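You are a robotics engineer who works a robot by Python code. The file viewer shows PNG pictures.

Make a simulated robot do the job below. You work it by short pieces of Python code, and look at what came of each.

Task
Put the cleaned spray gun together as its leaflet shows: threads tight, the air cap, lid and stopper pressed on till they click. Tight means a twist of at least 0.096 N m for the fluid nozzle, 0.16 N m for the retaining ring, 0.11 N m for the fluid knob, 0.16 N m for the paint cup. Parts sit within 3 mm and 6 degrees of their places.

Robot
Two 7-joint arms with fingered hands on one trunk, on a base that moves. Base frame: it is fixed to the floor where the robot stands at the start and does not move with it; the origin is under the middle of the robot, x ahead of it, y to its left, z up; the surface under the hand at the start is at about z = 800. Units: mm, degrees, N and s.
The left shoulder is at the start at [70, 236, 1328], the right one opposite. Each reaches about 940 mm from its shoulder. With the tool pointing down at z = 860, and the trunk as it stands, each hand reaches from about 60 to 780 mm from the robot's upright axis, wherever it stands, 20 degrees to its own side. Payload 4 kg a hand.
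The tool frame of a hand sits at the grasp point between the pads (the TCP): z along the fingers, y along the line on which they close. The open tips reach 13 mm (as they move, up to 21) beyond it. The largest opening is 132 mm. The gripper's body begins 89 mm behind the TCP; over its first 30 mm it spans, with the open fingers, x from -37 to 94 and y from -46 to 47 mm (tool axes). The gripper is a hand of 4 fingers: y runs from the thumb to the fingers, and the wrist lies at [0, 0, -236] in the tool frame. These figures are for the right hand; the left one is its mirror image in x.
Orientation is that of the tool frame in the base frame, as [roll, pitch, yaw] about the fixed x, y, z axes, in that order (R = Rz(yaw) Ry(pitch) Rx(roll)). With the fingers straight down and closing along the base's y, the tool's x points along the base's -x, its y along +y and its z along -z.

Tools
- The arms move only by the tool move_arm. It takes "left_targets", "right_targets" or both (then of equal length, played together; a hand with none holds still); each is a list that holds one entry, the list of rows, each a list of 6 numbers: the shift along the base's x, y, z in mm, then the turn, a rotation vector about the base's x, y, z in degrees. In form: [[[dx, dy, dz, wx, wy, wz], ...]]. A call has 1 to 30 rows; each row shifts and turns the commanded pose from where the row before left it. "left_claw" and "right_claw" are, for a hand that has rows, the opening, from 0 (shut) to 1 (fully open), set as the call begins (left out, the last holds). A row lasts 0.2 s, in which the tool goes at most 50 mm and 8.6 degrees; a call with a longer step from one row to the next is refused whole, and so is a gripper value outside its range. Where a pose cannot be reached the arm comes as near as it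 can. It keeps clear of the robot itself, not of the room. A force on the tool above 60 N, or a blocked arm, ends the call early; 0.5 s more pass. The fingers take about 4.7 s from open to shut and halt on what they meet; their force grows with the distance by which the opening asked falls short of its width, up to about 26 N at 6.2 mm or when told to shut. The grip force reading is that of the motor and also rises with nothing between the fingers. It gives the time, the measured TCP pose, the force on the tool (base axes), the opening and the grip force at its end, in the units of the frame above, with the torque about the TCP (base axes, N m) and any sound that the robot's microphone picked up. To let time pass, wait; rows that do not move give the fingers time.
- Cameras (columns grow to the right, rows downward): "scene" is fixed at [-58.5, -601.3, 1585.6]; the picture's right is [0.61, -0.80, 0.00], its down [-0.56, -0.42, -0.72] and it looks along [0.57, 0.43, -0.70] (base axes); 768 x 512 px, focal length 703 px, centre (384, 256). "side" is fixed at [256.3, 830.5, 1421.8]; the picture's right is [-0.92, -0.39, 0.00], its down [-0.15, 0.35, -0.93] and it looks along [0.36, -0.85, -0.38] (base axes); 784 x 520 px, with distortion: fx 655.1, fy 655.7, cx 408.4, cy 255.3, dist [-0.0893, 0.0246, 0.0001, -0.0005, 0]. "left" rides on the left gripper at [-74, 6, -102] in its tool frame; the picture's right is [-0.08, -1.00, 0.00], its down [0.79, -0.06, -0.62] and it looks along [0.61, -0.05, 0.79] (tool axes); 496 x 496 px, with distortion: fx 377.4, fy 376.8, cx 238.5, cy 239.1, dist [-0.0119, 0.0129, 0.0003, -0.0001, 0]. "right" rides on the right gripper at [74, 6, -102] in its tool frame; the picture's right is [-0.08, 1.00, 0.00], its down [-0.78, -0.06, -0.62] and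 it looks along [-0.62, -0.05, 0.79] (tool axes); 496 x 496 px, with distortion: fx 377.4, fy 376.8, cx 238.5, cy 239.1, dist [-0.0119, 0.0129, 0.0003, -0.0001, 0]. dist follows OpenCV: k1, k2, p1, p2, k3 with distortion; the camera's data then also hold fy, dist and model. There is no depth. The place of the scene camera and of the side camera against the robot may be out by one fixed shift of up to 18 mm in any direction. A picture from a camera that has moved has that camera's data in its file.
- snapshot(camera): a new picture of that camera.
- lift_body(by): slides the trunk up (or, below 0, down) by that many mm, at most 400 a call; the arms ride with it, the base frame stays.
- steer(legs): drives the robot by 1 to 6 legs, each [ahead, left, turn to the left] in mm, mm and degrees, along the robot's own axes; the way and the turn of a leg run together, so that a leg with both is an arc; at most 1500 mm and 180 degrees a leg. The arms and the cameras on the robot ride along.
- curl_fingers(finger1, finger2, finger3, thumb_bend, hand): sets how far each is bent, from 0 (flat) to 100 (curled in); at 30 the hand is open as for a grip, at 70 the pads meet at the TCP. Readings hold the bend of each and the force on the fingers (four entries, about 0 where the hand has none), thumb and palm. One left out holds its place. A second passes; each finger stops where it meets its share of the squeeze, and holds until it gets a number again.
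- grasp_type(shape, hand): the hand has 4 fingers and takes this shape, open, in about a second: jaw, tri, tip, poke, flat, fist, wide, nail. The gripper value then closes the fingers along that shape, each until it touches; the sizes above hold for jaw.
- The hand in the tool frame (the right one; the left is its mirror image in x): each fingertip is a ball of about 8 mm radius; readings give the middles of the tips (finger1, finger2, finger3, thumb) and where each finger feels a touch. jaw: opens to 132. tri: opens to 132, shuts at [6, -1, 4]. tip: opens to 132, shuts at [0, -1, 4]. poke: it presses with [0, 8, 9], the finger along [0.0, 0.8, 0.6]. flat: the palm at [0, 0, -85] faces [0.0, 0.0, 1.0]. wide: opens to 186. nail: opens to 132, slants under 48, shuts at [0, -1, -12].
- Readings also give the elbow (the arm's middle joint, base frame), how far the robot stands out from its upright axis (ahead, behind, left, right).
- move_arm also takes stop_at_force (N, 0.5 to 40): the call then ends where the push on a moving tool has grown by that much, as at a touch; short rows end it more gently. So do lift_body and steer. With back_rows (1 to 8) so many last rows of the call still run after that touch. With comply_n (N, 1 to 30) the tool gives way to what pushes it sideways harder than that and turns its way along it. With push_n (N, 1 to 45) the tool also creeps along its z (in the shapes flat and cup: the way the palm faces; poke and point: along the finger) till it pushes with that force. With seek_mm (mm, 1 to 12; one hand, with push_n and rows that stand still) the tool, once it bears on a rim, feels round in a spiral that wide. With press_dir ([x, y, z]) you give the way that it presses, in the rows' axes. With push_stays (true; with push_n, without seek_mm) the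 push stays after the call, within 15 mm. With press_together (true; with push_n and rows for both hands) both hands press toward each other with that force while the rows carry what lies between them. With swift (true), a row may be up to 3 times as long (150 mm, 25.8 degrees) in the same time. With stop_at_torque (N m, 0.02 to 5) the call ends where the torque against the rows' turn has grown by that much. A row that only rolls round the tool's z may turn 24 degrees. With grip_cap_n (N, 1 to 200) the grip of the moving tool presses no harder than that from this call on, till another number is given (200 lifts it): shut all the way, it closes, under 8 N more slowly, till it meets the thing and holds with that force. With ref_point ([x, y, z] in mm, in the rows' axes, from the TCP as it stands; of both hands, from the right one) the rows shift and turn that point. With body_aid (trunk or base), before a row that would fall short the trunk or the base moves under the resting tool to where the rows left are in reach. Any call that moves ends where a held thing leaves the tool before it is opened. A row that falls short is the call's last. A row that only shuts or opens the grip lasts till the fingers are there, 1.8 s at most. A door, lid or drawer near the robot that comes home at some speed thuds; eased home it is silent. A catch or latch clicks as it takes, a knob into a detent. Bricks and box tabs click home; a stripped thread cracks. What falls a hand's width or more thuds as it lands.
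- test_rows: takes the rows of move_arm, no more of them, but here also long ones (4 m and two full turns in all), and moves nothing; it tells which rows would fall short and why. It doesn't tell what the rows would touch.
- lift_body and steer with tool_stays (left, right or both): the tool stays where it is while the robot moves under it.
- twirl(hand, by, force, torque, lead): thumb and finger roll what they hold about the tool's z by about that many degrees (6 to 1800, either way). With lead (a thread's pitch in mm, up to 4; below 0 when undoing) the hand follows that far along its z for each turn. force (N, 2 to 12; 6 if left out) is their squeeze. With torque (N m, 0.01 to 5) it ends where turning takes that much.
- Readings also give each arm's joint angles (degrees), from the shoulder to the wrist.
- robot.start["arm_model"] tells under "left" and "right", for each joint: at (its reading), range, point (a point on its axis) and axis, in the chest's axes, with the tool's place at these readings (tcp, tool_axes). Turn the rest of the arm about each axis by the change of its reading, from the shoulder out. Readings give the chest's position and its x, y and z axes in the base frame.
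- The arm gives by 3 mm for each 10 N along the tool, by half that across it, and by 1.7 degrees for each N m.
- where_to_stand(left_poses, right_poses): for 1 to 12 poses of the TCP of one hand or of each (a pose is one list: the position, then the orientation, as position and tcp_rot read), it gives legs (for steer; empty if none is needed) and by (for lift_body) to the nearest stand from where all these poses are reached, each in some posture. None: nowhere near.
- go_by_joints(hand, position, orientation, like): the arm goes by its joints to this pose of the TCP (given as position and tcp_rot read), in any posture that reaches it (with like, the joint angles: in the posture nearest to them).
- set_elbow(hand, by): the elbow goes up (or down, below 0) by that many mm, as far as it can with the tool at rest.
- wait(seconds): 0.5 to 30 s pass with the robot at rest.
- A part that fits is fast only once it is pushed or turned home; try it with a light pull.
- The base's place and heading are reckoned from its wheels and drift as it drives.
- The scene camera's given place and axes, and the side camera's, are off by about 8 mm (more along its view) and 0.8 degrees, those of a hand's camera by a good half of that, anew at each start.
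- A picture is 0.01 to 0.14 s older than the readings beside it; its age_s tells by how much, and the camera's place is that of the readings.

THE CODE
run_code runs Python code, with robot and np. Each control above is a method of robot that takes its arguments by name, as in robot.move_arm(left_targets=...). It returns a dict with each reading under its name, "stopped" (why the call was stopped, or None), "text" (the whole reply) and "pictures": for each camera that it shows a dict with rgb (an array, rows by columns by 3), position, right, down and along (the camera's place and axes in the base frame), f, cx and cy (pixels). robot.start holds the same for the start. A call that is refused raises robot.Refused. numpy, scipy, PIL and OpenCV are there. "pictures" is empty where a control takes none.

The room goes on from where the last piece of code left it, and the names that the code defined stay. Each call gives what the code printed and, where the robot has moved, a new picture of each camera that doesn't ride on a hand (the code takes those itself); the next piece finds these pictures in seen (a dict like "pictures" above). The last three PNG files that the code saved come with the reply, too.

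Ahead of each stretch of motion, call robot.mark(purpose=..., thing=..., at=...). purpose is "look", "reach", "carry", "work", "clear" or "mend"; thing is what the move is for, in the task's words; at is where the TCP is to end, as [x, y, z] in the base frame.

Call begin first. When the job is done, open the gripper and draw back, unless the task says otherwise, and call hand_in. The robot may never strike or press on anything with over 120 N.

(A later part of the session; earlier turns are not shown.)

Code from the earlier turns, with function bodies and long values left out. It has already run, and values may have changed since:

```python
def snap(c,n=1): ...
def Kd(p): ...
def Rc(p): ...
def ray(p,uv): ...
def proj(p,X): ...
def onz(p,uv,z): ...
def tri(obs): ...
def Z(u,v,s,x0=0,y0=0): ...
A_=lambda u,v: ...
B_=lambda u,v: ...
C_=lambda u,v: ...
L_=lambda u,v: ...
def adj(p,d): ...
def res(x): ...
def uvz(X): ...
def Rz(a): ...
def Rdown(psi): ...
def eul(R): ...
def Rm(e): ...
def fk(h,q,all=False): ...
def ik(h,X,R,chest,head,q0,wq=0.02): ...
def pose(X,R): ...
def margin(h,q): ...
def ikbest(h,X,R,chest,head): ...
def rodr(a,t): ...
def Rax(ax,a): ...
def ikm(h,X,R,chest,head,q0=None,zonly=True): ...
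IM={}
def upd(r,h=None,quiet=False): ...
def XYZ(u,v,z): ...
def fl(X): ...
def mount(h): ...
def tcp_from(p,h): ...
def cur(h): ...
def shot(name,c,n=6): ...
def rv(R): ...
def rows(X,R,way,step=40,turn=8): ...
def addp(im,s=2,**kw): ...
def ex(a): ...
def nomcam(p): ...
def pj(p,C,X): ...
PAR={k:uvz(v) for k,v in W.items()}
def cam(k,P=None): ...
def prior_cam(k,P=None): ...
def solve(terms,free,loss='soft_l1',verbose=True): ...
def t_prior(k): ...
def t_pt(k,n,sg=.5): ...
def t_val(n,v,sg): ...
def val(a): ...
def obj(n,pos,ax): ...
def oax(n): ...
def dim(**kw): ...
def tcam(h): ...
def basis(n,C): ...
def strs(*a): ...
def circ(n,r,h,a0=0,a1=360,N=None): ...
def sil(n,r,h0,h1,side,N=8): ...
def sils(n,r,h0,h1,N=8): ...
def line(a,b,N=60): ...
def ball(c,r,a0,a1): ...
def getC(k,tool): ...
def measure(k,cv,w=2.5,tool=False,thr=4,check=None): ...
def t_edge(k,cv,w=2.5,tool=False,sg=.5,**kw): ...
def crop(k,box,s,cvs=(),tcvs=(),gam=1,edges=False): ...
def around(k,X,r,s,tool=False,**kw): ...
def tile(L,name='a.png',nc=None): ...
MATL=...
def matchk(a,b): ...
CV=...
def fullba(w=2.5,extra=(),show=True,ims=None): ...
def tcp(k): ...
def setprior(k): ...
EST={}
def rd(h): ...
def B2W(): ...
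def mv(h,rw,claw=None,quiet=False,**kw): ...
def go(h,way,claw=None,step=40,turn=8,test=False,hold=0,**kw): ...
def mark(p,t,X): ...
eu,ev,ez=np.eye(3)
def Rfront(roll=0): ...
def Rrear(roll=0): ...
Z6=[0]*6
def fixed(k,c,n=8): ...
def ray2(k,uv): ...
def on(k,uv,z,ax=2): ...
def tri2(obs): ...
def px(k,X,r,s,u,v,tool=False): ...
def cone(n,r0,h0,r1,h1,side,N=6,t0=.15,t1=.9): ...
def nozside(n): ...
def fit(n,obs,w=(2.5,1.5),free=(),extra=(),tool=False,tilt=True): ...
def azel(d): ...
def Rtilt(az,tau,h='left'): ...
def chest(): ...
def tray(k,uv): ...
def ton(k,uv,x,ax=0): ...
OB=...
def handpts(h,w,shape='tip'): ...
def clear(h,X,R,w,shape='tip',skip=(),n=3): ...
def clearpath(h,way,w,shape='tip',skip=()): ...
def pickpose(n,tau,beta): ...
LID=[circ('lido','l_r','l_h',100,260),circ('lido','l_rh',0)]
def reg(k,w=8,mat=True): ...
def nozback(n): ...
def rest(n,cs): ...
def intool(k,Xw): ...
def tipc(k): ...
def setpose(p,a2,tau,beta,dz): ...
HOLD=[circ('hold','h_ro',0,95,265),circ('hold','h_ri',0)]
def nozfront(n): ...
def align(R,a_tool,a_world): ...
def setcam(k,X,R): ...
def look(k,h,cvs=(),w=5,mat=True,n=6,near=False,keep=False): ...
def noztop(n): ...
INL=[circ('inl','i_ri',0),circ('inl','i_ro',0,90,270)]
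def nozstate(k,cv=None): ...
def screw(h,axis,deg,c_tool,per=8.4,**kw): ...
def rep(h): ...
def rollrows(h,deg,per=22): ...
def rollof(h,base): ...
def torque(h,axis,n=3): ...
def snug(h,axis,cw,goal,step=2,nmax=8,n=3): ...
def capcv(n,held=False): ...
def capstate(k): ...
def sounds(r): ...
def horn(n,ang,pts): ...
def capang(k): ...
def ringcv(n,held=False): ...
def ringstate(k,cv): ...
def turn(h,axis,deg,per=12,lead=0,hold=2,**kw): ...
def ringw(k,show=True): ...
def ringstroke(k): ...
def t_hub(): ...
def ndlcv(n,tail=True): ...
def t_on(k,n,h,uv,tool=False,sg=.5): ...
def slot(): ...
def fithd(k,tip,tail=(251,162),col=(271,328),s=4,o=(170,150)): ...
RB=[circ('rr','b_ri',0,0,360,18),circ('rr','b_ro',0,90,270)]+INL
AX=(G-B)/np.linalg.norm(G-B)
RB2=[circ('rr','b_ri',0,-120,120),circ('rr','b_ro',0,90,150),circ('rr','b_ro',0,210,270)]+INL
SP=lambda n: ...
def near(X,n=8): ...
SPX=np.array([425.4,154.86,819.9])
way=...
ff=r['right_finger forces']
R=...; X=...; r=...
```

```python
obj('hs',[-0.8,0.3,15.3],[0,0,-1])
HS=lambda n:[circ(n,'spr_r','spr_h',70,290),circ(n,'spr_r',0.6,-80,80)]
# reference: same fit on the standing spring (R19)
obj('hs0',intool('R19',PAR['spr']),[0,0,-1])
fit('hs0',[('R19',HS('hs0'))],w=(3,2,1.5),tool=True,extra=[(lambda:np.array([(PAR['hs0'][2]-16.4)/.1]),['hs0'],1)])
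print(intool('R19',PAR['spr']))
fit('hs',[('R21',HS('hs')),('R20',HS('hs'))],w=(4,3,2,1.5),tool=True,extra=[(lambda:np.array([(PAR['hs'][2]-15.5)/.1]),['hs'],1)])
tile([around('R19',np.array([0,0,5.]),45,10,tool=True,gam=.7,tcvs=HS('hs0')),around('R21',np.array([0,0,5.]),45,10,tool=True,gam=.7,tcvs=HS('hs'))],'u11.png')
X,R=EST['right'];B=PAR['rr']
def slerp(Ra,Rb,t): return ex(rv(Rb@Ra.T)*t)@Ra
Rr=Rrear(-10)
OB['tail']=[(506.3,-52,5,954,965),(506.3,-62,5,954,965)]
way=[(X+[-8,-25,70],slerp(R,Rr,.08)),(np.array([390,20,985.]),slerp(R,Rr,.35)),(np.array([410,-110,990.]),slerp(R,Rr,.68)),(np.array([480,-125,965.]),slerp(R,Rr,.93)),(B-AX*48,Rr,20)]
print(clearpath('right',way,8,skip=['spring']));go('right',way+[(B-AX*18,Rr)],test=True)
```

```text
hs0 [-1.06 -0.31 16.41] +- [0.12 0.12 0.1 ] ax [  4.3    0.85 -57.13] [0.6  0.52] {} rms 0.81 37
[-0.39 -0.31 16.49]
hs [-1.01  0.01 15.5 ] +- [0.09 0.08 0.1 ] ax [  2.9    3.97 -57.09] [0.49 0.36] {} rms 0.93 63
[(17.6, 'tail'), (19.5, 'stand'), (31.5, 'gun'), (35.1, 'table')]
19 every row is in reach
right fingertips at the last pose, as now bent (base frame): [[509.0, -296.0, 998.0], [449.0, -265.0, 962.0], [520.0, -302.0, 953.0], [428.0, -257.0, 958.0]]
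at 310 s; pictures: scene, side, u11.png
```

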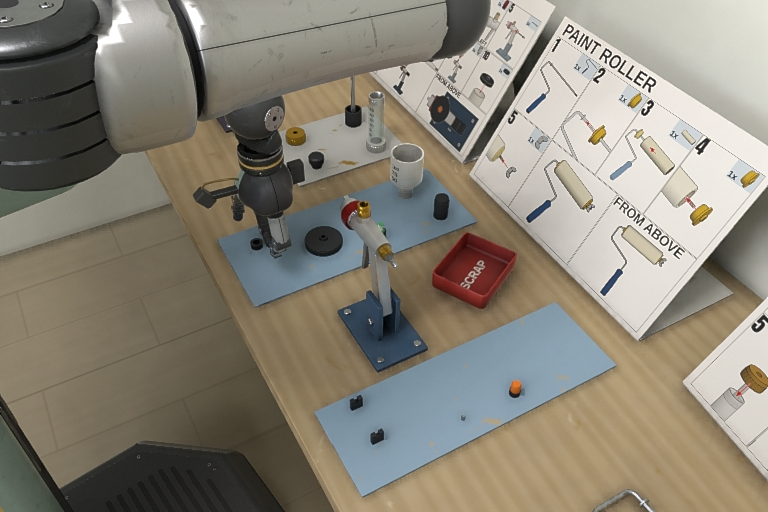

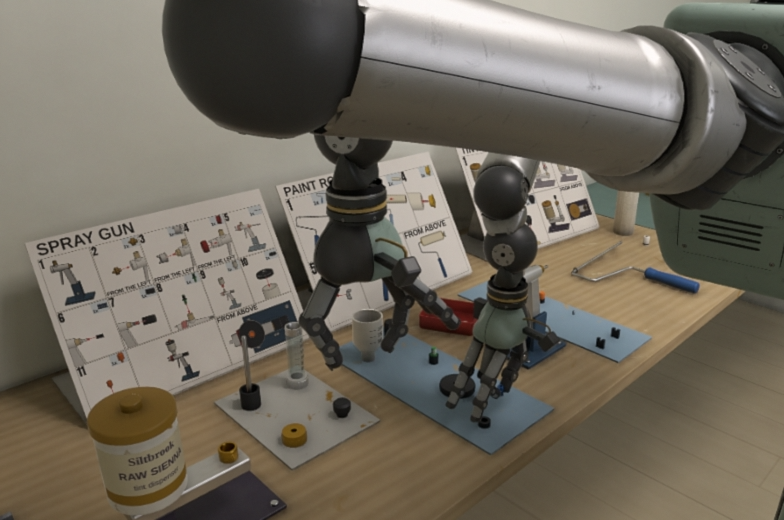

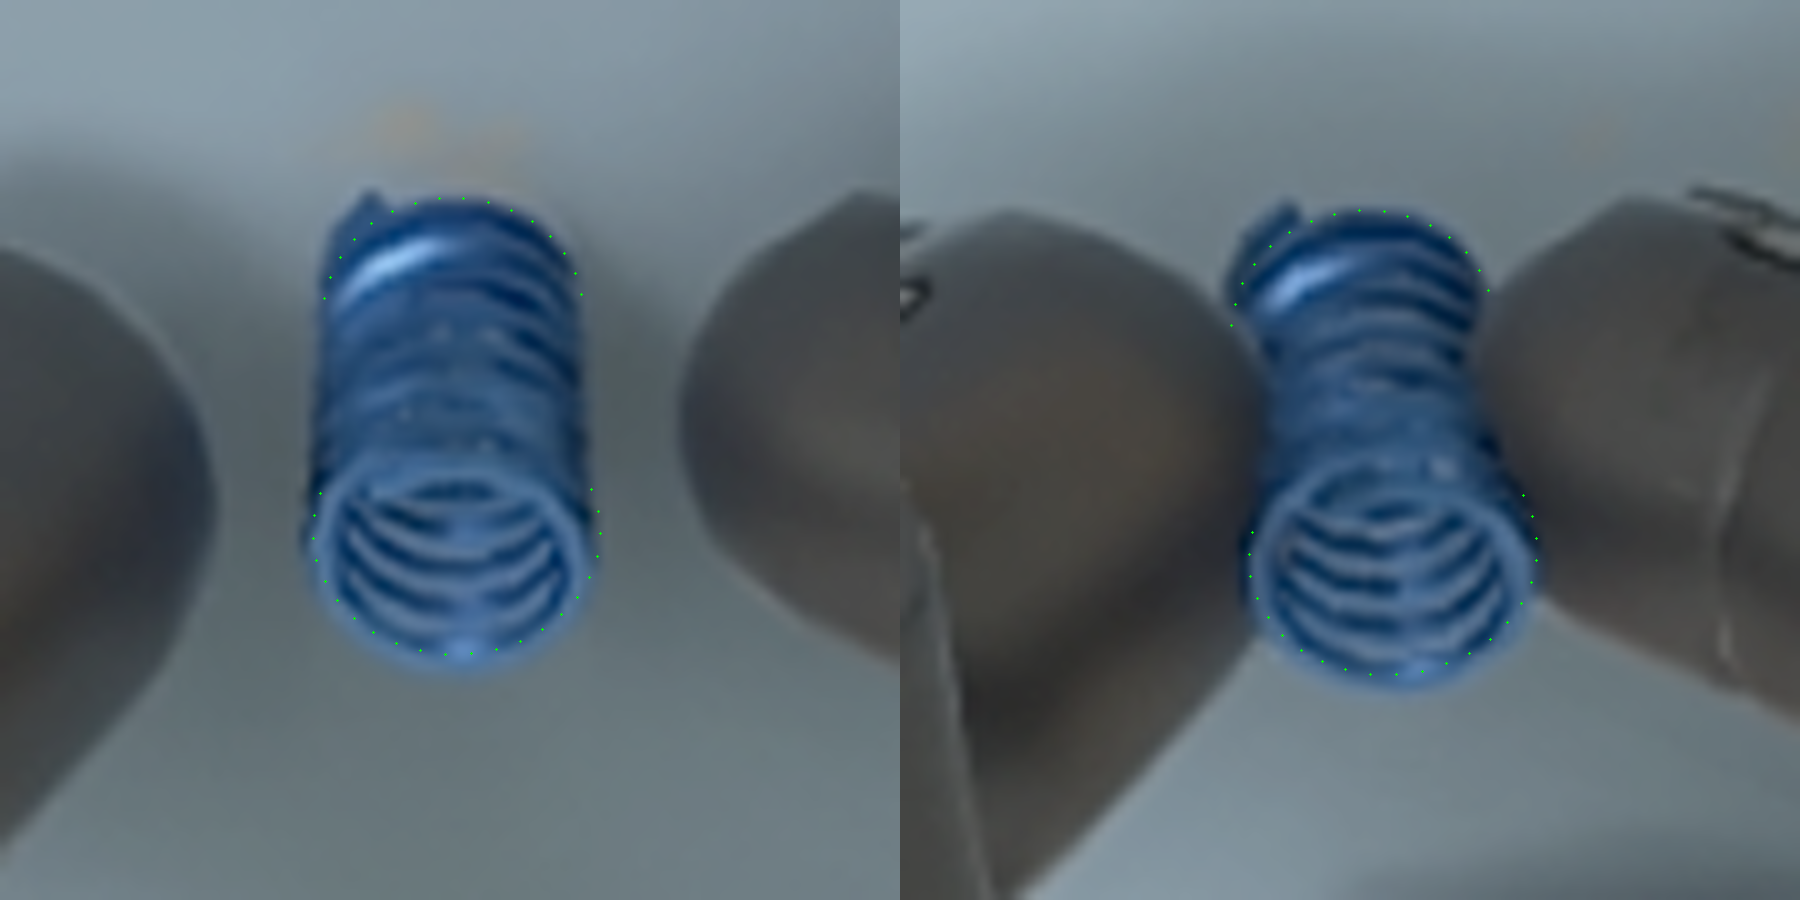

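```python
a_s=np.array([0.015,-0.054,1.]);a_s/=np.linalg.norm(a_s);f_s=np.array([-0.35,-0.07,16.9])
Rr=align(Rrear(-10),a_s,AX);X,R=EST['right']
P=B-AX*30-Rr@f_s
way=[(X+[-8,-25,70],slerp(R,Rr,.08)),(np.array([385,20,985.]),slerp(R,Rr,.35)),(np.array([405,-112,990.]),slerp(R,Rr,.68)),(np.array([480,-125,965.]),slerp(R,Rr,.93)),(P,Rr,15)]
print(clearpath('right',way,8,skip=['spring']))
r=go('right',way,hold=1)
look('R22','right',RB2,mat=True)
tile([crop('R22',[0,0,496,496],2,cvs=CV['R22']+MATL+INL,tcvs=HS('hs'))],'u12.png')
```

```text
[(16.9, 'tail'), (23.5, 'stand'), (31.3, 'gun'), (35.1, 'table')]
r t 314.6 X [504.1 -96.1 960.3] (rd-est [-1.3 -2.   0.3] ) zax [ 3.3 57.2 -0.4] F [-0.2  0.2 -1.1] T [-14. -17.   0.] w 4.7 ff [0.0, 5.5, 0.0, 0.1, 5.5, 0.1] q [  49   76 -113   94   37   62  141]
    {'right_touch': [None, [0.6, 4.3, 5.6], None, [-0.3, -4.4, 3.4]], 'turn': [30.0, -330.0]}
R22 tcp [504.16 -95.78 960.06] zax [ 3.23 57.21 -0.54] res [ 0.29  0.52 -0.17 -0.65  0.21  0.66]
at 315 s; pictures: scene, side, u12.png
```

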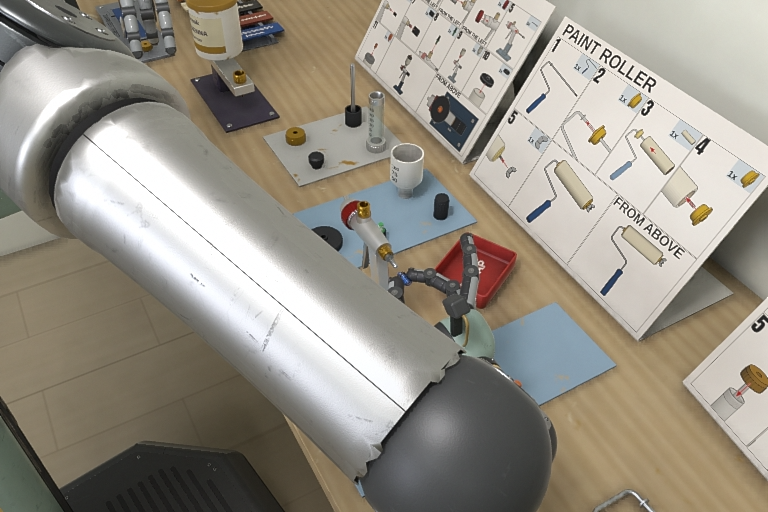

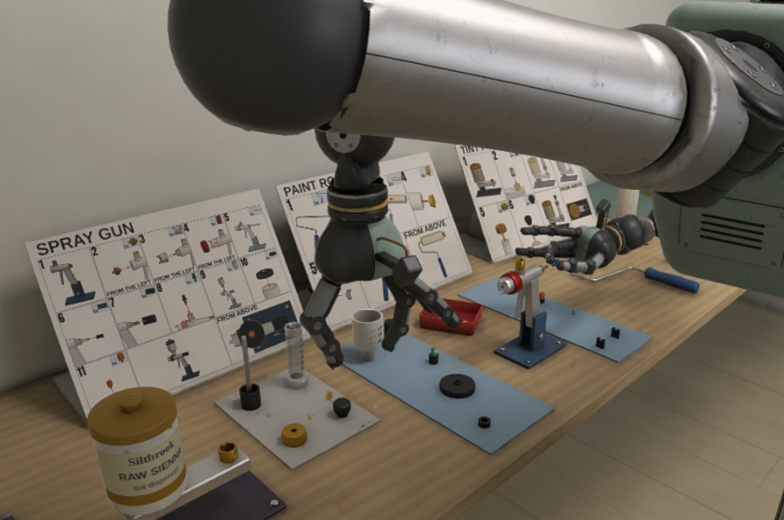

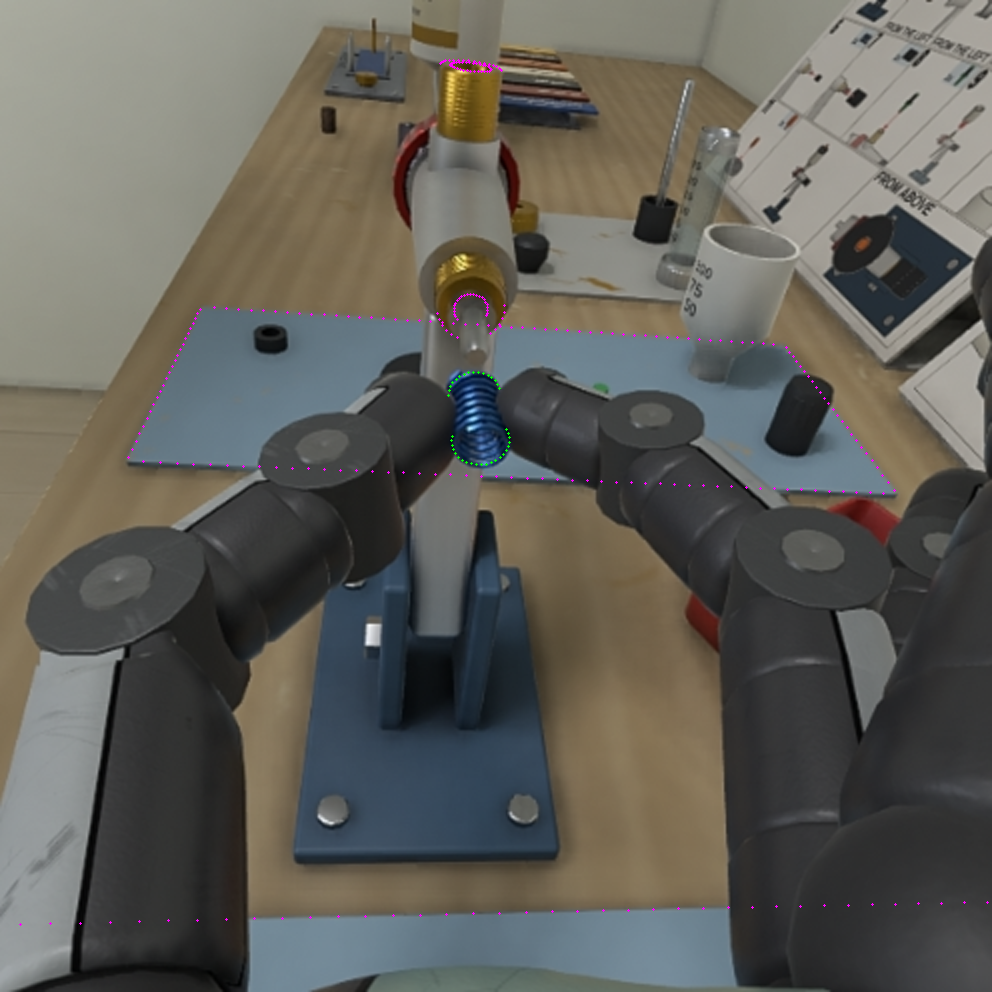

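```python
print([c[1] for c in RB],[c[1] for c in RB2],[c[1] for c in INL],oax('rr'),{k:PAR[k] for k in PAR if len(PAR[k])==1})
obj('nd',B-AX*3,-AX);dim(nd_rc=4.8,nd_rt=2.6,nd_re=1.5,nd_l=17)
ND=[circ('nd','nd_rc',0,-110,110)]+sils('nd','nd_rt',2,13)+[circ('nd','nd_re','nd_l',0,360,12)]
tile([around('R17',B-AX*8,50,9,gam=.8,cvs=ND+RB),around('R22',B-AX*15,50,9,gam=.8,cvs=ND+RB),around('R17',B-AX*8,50,9,gam=1.2),around('R22',B-AX*15,50,9,gam=1.2)],'u13.png',2)
```

```text
[['rr', 'rr_t', 'b_ri'], ['rr', 'rr_t', 'b_ro'], ['inl', 'inl_t', 'i_ri'], ['inl', 'inl_t', 'i_ro']] [['rr', 'rr_t', 'b_ri'], ['rr', 'rr_t', 'b_ro'], ['rr', 'rr_t', 'b_ro'], ['inl', 'inl_t', 'i_ri'], ['inl', 'inl_t', 'i_ro']] [['inl', 'inl_t', 'i_ri'], ['inl', 'inl_t', 'i_ro']] [ 0. -1.  0.] {'g_ro': array([14.57]), 'g_ri': array([6.16]), 'g_rb': array([13.29]), 'g_rr': array([8.]), 'g_L': array([89.]), 'i_ro': array([7.8]), 'i_ri': array([5.24]), 'n_r': array([10.5]), 'n_rc': array([5.9]), 'n_rt': array([1.56]), 'n_ht': array([9.4]), 'n_hb': array([-10.14]), 'l_r': array([29.37]), 'l_h': array([-4.62]), 'l_rh': array([3.66]), 'l_rb': array([6.5]), 'n_rs': array([4.86]), 'n_hs': array([-16.72]), 'h_ro': array([9.58]), 'h_ri': array([5.52]), 'a_r': array([12.51]), 'a_rh': array([2.63]), 'a_rf': array([14.5]), 'a_hf': array([-18.8]), 'g_ht': array([13.46]), 'a_ang': array([-0.7]), 'a_w': array([2.92]), 'r_ro': array([17.92]), 'r_ri': array([13.83]), 'r_h': array([-16.77]), 'r_rb': array([18.53]), 'r_v': array([0.]), 'd_r': array([1.41]), 'd_rt': array([2.42]), 'd_rc': array([4.8]), 'd_L': array([78.18]), 'd_hc': array([-4.]), 'd_ht': array([-20.62]), 'b_ro': array([7.37]), 'b_ri': array([3.7]), 'b_rt': array([7.3]), 'spr_r': array([4.85]), 'spr_h': array([16.43])}
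at 315 s; pictures: u13.png
```

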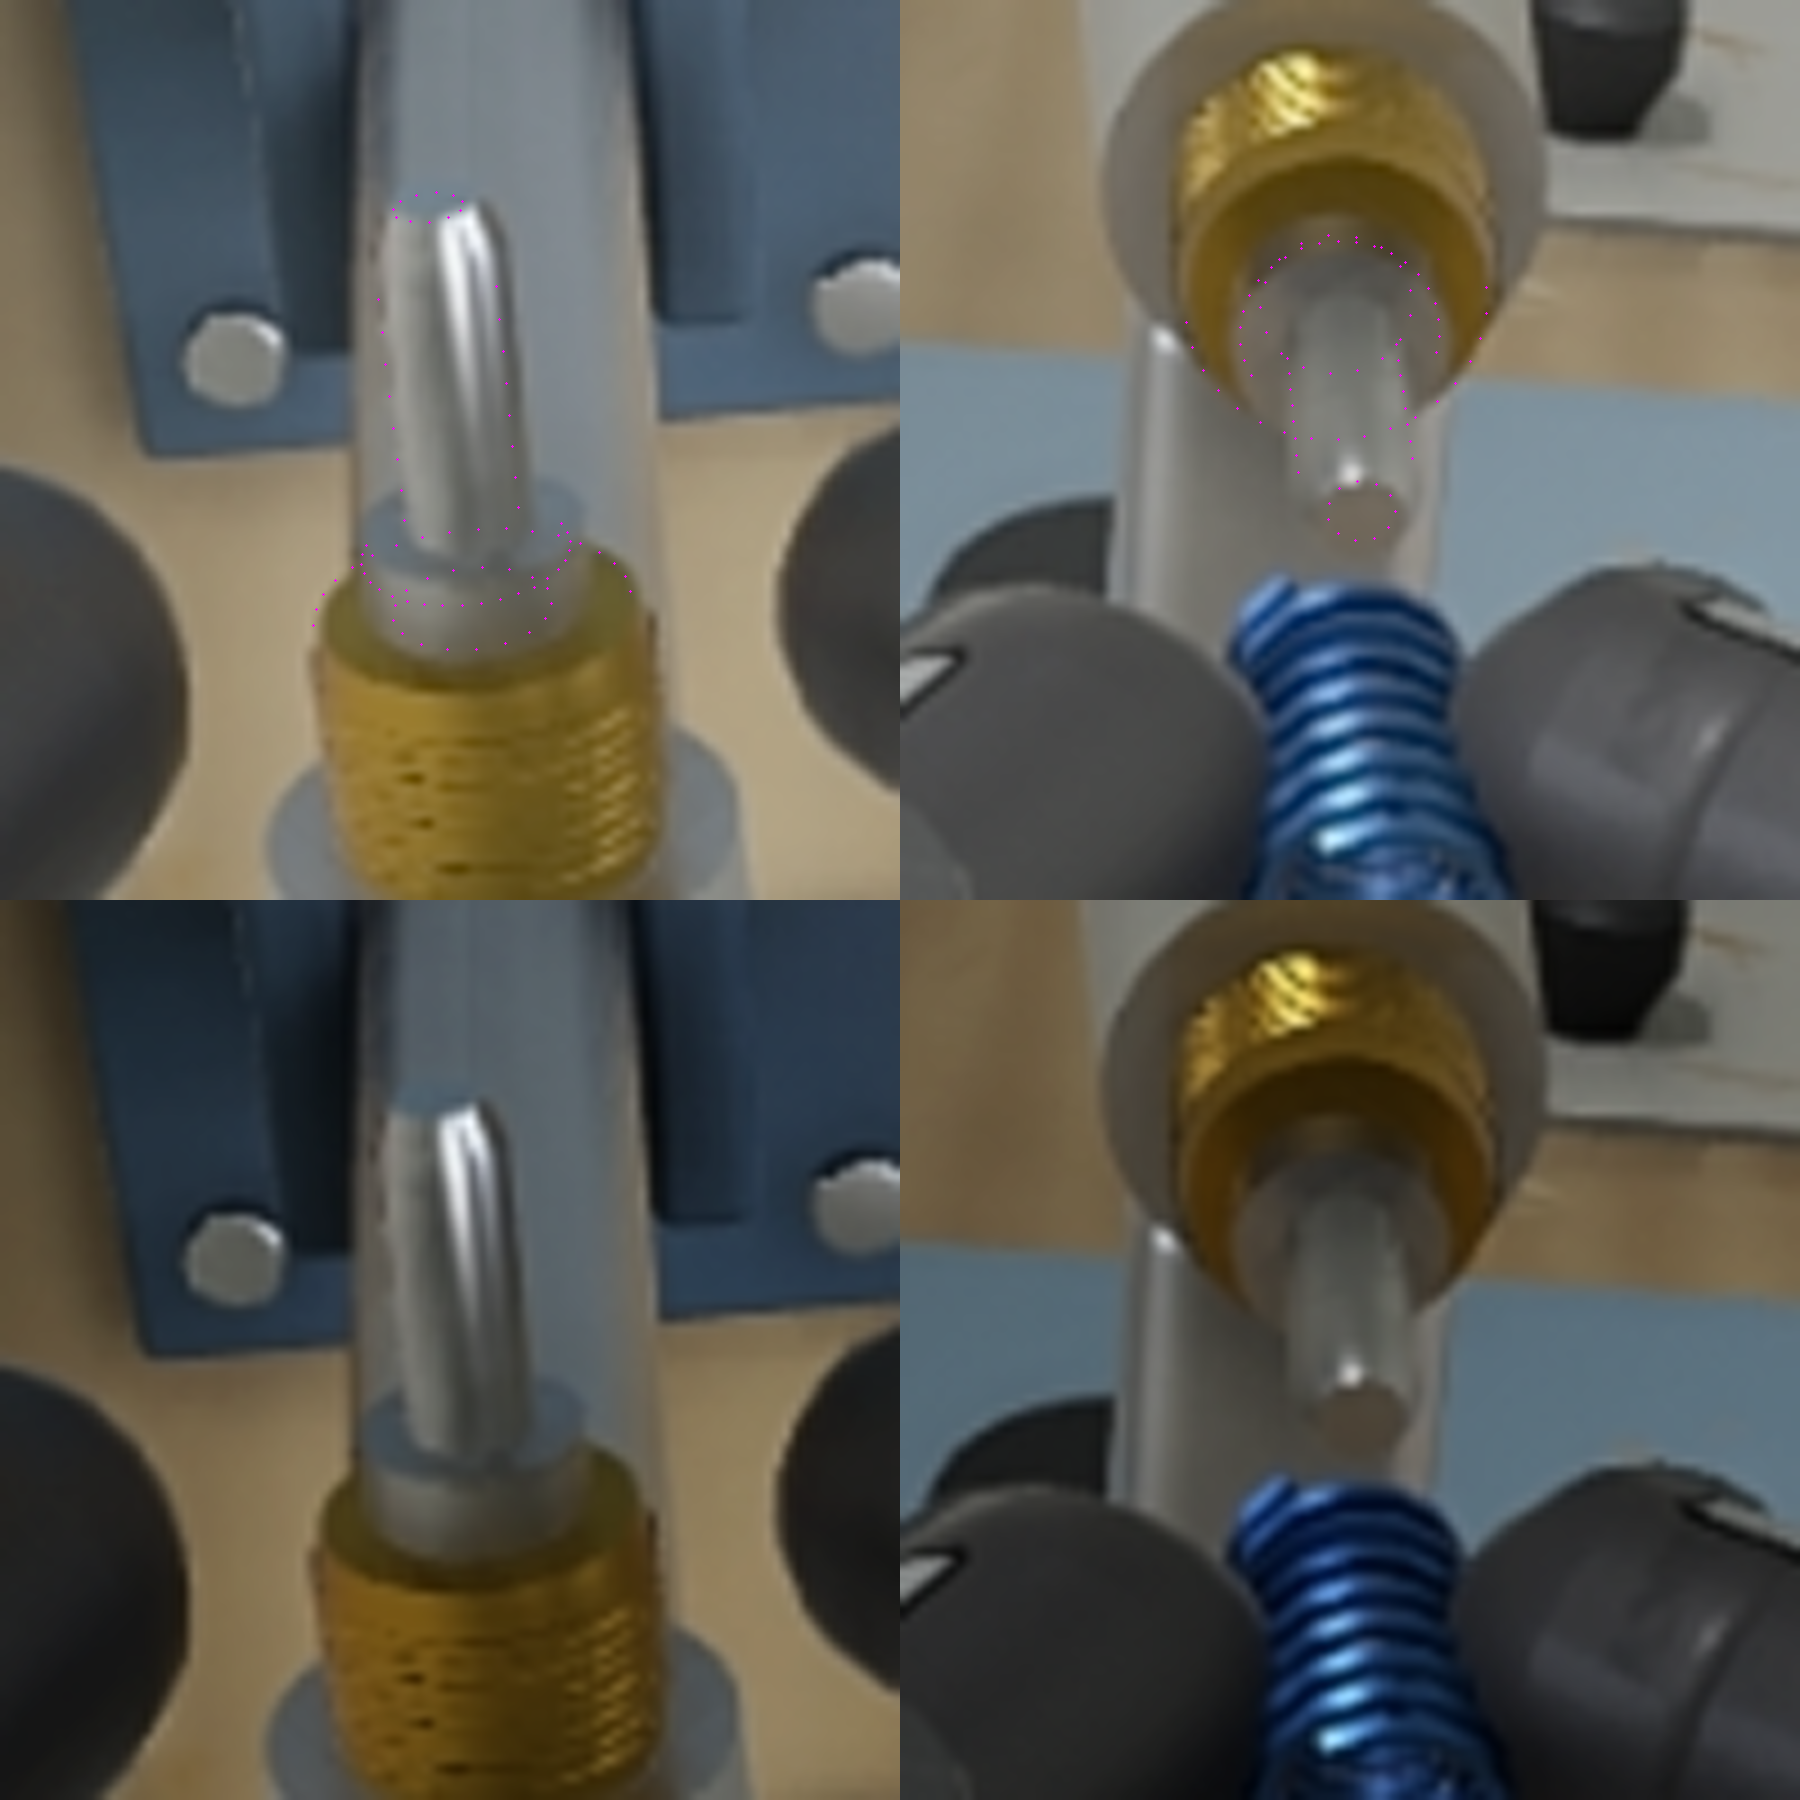

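```python
PAR['nd']=B-AX*4;dim(nd_re=1.8,nd_l=16.2,b_rb=11.3,b_hb=-12)
ND=[circ('nd','nd_rc',0,-110,110)]+[circ('nd','nd_re','nd_l',0,360,12)]
RB3=[circ('rr','b_ro',0,-130,130),circ('rr','b_rb','b_hb',60,120),circ('rr','b_rb','b_hb',-120,-60)]+INL
for k in('R17','R22'):
    CV[k]=[RB3[0]]+(INL if k=='R22' else []);setprior(k);reg(k,3)
fit('nd',[('R17',ND+sils('nd','nd_rt',2,13)),('R22',ND)],w=(2,1.5),free=('nd_re','nd_l','nd_rc','nd_rt'))
E=PAR['nd']+oax('nd')*val('nd_l');print('tail end',E-B)
X,R=EST['right'];print('front',X+R@f_s-B)
Et=(E+(B-AX*20.2))/2
r=go('right',[(Et-AX*2.5-Rr@f_s,Rr,4)],hold=1)
look('R23','right',[RB3[0],ND[0]]+INL,near=True)
X,R=EST['right'];print('front',X+R@f_s-B)
tile([around('R23',B-AX*15,50,9,gam=.8,cvs=ND+RB3,tcvs=HS('hs'))],'u14.png')
```

```text
R17 tcp [505.19 -58.63 987.77] zax [  0.03  -2.55 -57.24] res [ 0.56  0.6  -0.08  0.24 -0.29  0.15]
R22 tcp [504.07 -95.89 959.94] zax [ 3.24 57.21 -0.49] res [ 0.13  0.28 -0.46 -0.3   0.15  0.59]
nd [506.27 -51.31 959.09] +- [0.06 0.11 0.14] ax [ -0.35 -57.28  -1.49] [0.44 0.86] {'nd_re': 2.2, 'nd_l': 15.91, 'nd_rc': 5.29, 'nd_rt': 2.85} rms 0.8 73
tail end [ -0.08 -20.04  -0.91]
front [ -1.24 -31.85  -0.15]
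r t 315.7 X [505.9 -85.3 960. ] (rd-est [0.6 1.4 0.5] ) zax [ 3.2 57.2 -0.2] F [-0.   0.3  0. ] T [-3. 31. 20.] w 4.7 ff [0.1, 5.5, 0.1, 0.0, 5.5, 0.1] q [  49   76 -113   95   36   60  141]
    {'right_touch': [None, [0.1, 5.6, 4.9], None, [0.4, -3.8, 4.4]], 'turn': [30.0, -320.0]}
R23 tcp [505.39 -85.79 959.41] zax [ 3.25 57.21 -0.29] res [-0.66 -0.62 -0.75 -0.56 -0.71  0.94]
front [  0.09 -21.76  -0.62]
at 316 s; pictures: scene, side, u14.png
```

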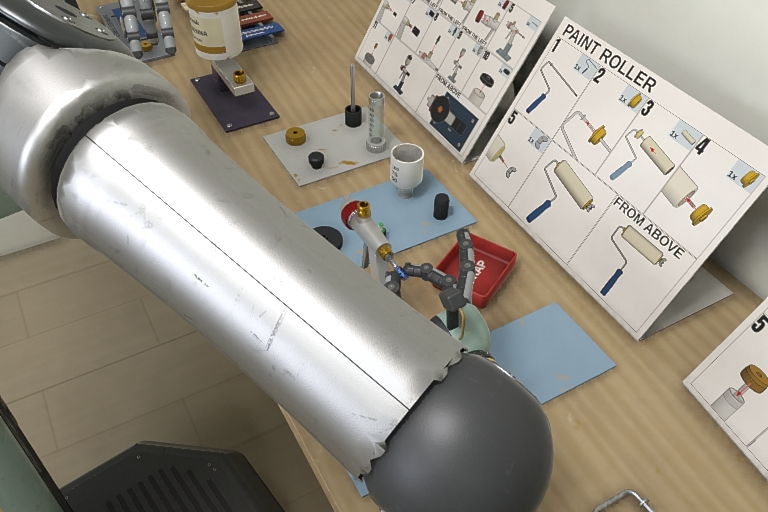

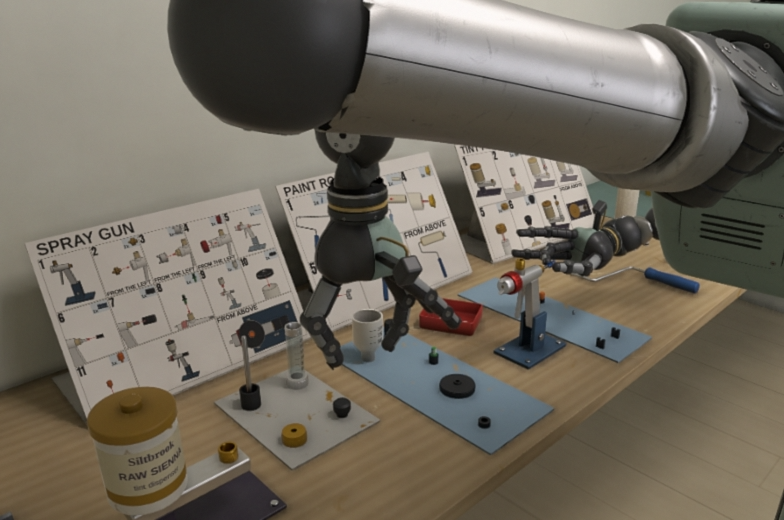

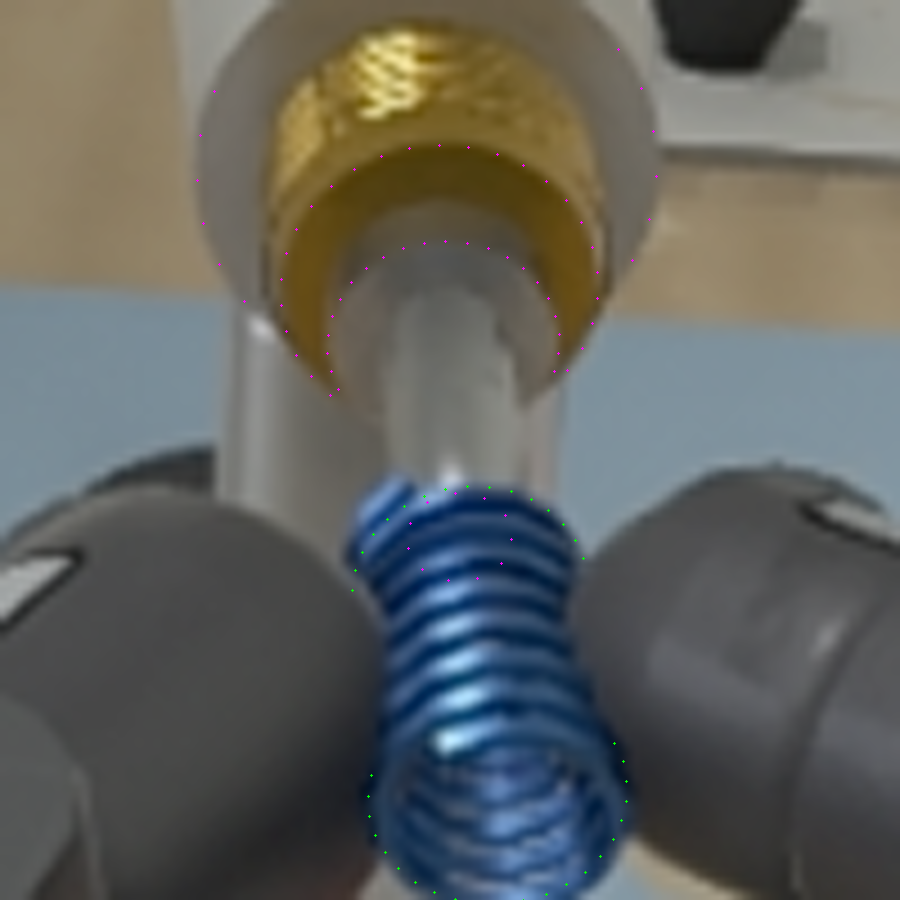

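```python
X,R=EST['right'];mark('work','spring',X+AX*18)
r=go('right',[(X+AX*5-0.15*eu,R,1.3),(X+AX*14-0.2*eu,R,2.3),(X+AX*20.5-0.2*eu,R,1)],stop_at_force=2.5,hold=2)
print(sounds(r))
look('R24','right',[RB3[0]]+INL,near=True)
X,R=EST['right'];print('front',X+R@f_s-B)
tile([around('R24',B-AX*12,50,9,gam=.8,cvs=ND+RB3,tcvs=HS('hs'))],'u15.png')
```

```text
r t 319.5 X [507.2 -66.8 959.6] (rd-est [0. 0. 0.] ) zax [ 3.2 57.2 -0.1] Fm [-0.8 -1.7 -0.4] T [-8. 18. 30.] w 2.6 ff [0.0, 5.8, 0.1, 0.0, 5.5, 0.0] q [  50   75 -113   97   34   58  139]
  STOP stopped in row 17 (right hand): the force on the tool changed by as much as was asked; the commanded pose now lies on the row's line, as far along as the tool got {'right_touch': [None, [0.1, 4.2, 4.2], None, [0.0, -5.1, 5.4]], 'turn': [40.0, -320.0]}
{}
R24 tcp [506.63 -67.21 959.63] zax [ 3.27 57.21 -0.28] res [-0.71 -0.42  0.36 -1.11 -0.47  0.65]
front [ 1.34 -3.18 -0.39]
at 320 s; pictures: scene, side, u15.png
```

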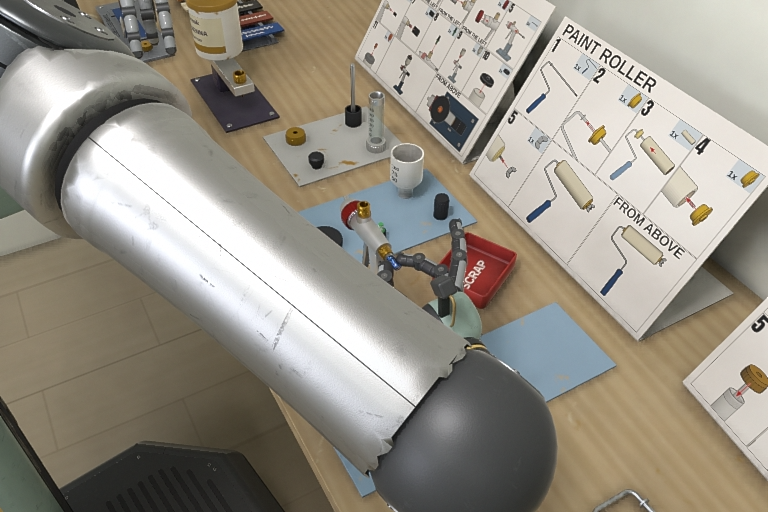

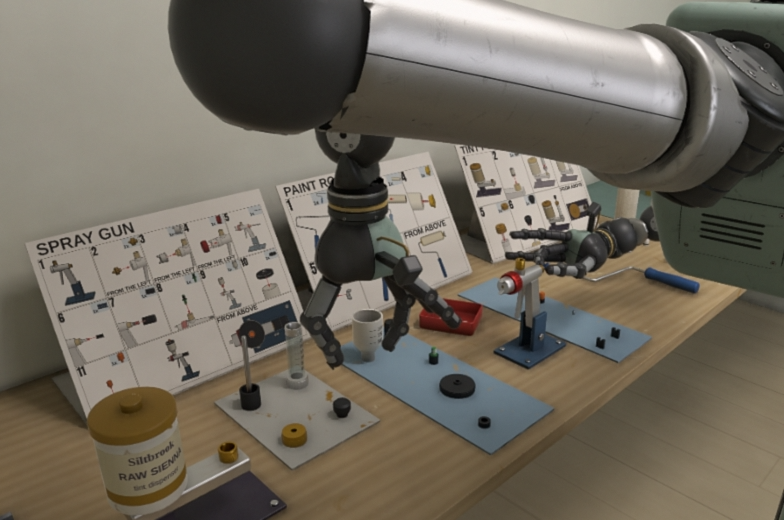

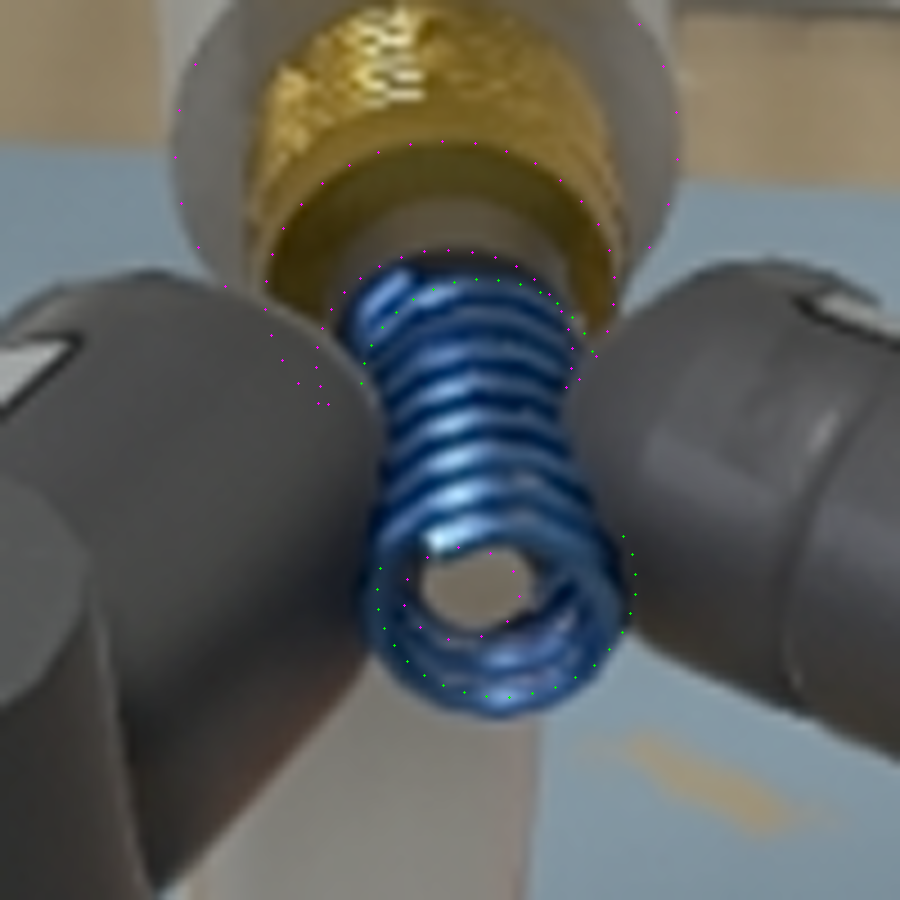

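```python
obj('knb',[708.3,130.2,842.4],[0,0,1]);dim(k_r=11,k_rt=9.5,k_h=-39)
KN=lambda n:sils(n,'k_r',-36,-6,12)+[circ(n,'k_rt',0,100,260),circ(n,'k_r','k_h',-80,80)]
ks=['R22','R23','R24','L4','L13','L17']
fit('knb',[(k,KN('knb')) for k in ks]+[('R18',[circ('knb','k_r','k_h',-80,80)]+sils('knb','k_r',-37,-22))],w=(3,2,1.5),free=('k_r','k_rt','k_h'),tilt=False)
tile([around(k,PAR['knb']-[0,0,18],35,7,gam=.6,cvs=KN('knb')) for k in ks],'u16.png',3)
def Rgen(p,ro): return ex(-p*eu)@Rrear(ro)
print(rv(Rgen(90,-210)@Rdown(120).T))
X,R=EST['right'];K=PAR['knb'].copy()
from scipy.interpolate import PchipInterpolator
def spline(keys,Rf,n):
    # keys: (t, X, params) -> list of way points, one per row
    T=np.array([k[0] for k in keys],float);V=np.array([np.r_[k[1],k[2]] for k in keys]);f=PchipInterpolator(T,V)
    return [(v[:3],Rf(*v[3:]),50) for v in f(np.linspace(T[0],T[-1],n+1)[1:])]
X1=X-AX*28
keys=[(0,X1,(0,-10)),(5,[545,-110,985],(15,-45)),(12,[650,-30,1000],(50,-100)),(20,[700,90,950],(80,-165)),(26,K+[0,0,28],(90,-210))]
way=spline(keys,Rgen,29)
print(clearpath('right',[(X1,R)]+way,34,skip=['spring','tail']));print(len(rows(X1,R,way,50,8.6)));go('right',[(X1,R)]+way[2::3]+[(K-[0,0,8],Rdown(120))],test=True)
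```

```text
knb [708.55 129.87 842.27] +- [0.06 0.05 0.1 ] ax [ 0.   0.  57.3] None {'k_r': 11.91, 'k_rt': 11.19, 'k_h': -38.58} rms 0.53 369
[ 0. -0.  0.]
[(13.8, 'gun'), (17.8, 'knob'), (21.9, 'stand'), (39.3, 'cup')]
31
34 every row is in reach
right fingertips at the last pose, as now bent (base frame): [[620.0, -199.0, 833.0], [690.0, -168.0, 829.0], [612.0, -154.0, 834.0], [713.0, -166.0, 830.0]]
at 320 s; pictures: scene, side, u16.png
```

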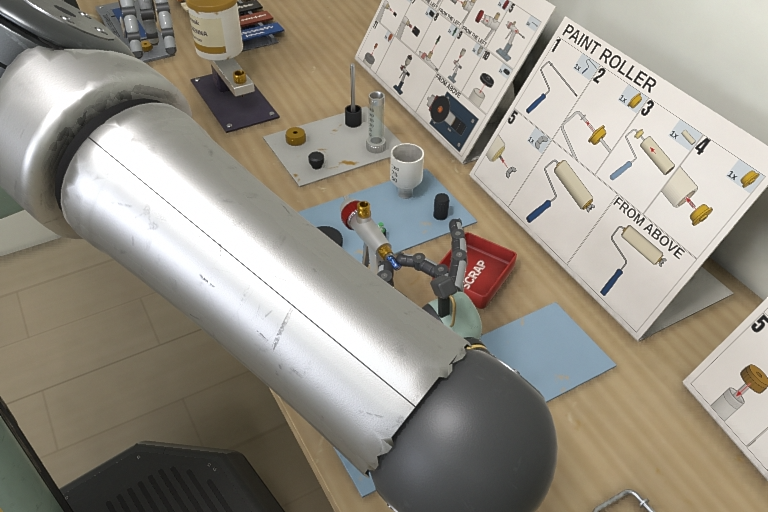

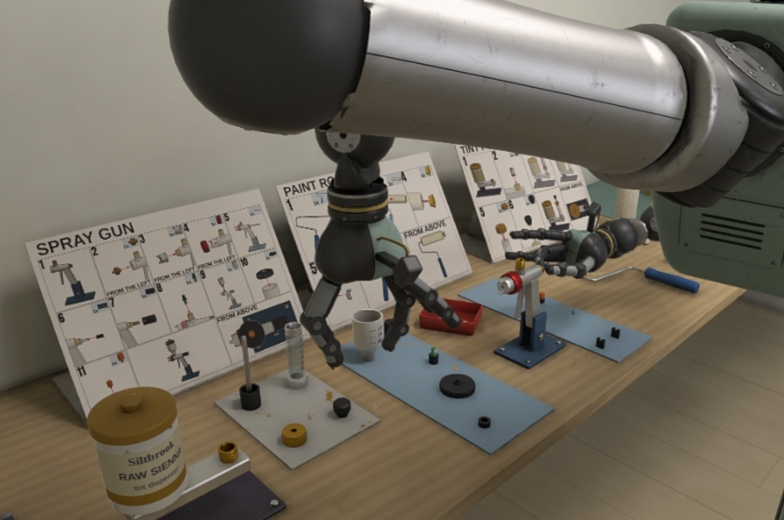

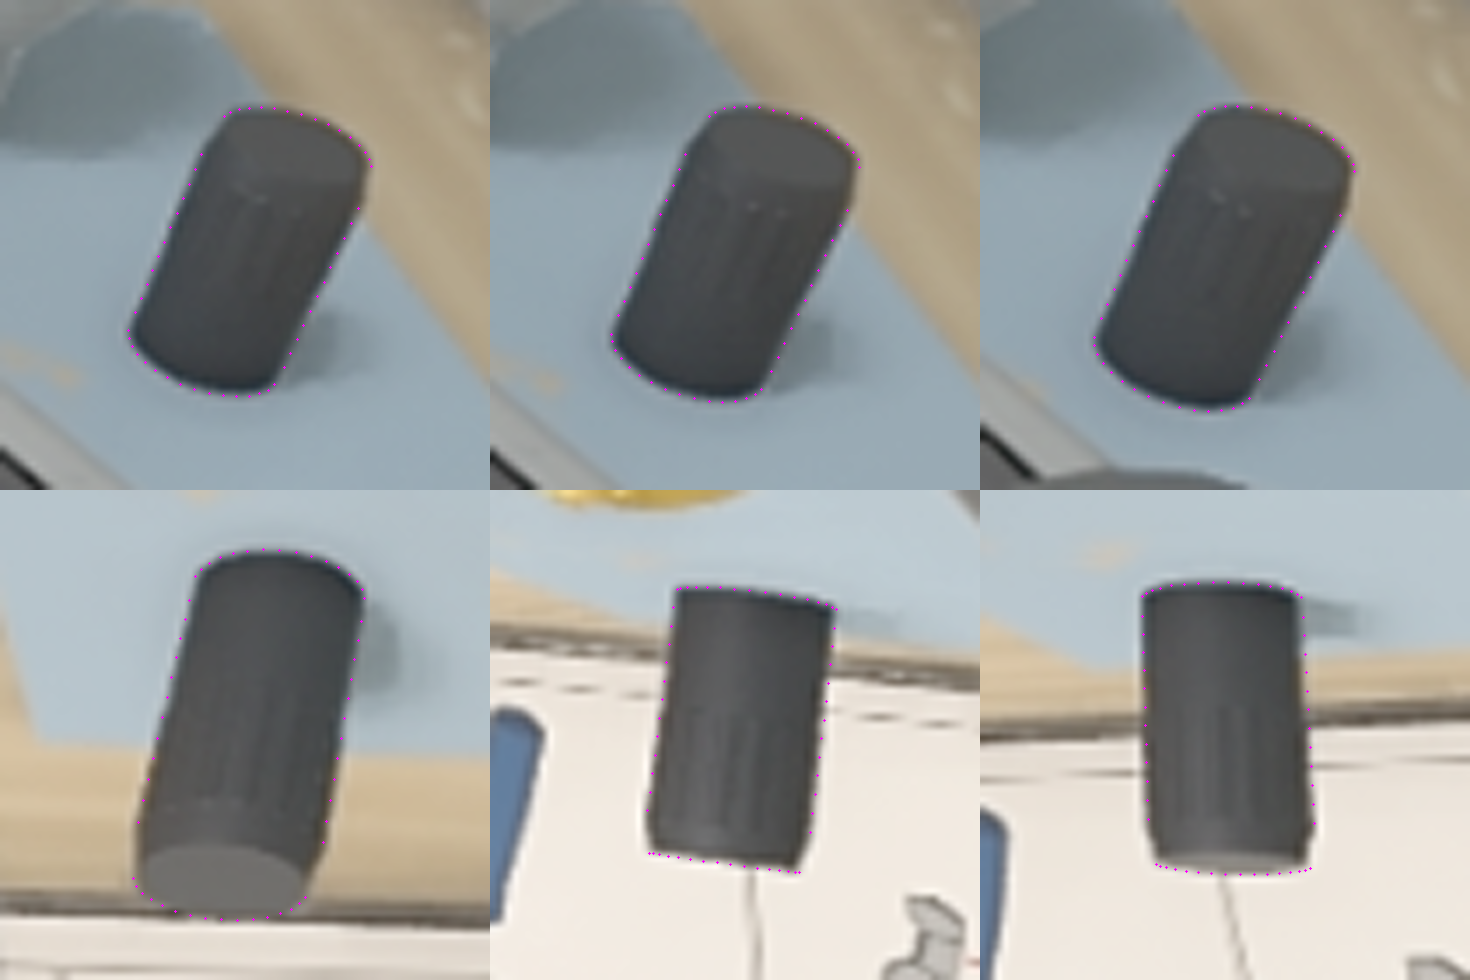

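```python
X,R=EST['right'];X1=X-AX*28
mark('clear','spring',X1)
mv('right',[Z6]*2,claw=38/132)
r=go('right',[(X1,R,10)])
look('R25','right',[RB3[0]]+INL)
obj('sg',B-AX*5.4,-AX)
fit('sg',[('R25',HS('sg')+sils('sg','spr_r',2,15))],w=(3,2,1.5))
print(PAR['sg']-B)
fixed('S10','side')
tile([around('R25',B-AX*12,50,9,gam=.8,cvs=HS('sg')),around('S10',B,30,15)],'u17.png')
```

```text
r t 321.4 X [506.1 -65.3 959.2] (rd-est [-0.5  1.9 -0.5] ) zax [ 3.2 57.2 -0.1] Fm [ 0.  -0.5 -0. ] T [27. 12.  0.] w 37.2 ff [0.0, 0.0, 0.0, 0.0, 0.0, 0.0] q [  50   75 -113   97   34   58  139]
    {'turn': [40.0, -320.0]}
r t 322.3 X [504.5 -93.  959.5] (rd-est [-2.2  2.2 -0.1] ) zax [ 3.3 57.2 -0.2] F [0.6 0.3 0. ] T [-18.  -8. -10.] w 37.2 ff [0.0, 0.1, 0.0, 0.0, 0.1, 0.1] q [  48   76 -112   94   36   62  141]
    {'turn': [30.0, -330.0]}
R25 tcp [505.49 -91.87 959.53] zax [ 3.29 57.2  -0.29] res [ 1.5   1.75  0.29 -0.9   0.16  0.26]
sg [506.3  -54.26 960.41] +- [0.11 1.03 0.47] ax [  0.61 -57.12  -4.49] [0.46 1.25] {} rms 0.89 53
[ 0.05 -7.09  0.82]
at 322 s; pictures: scene, side, u17.png
```

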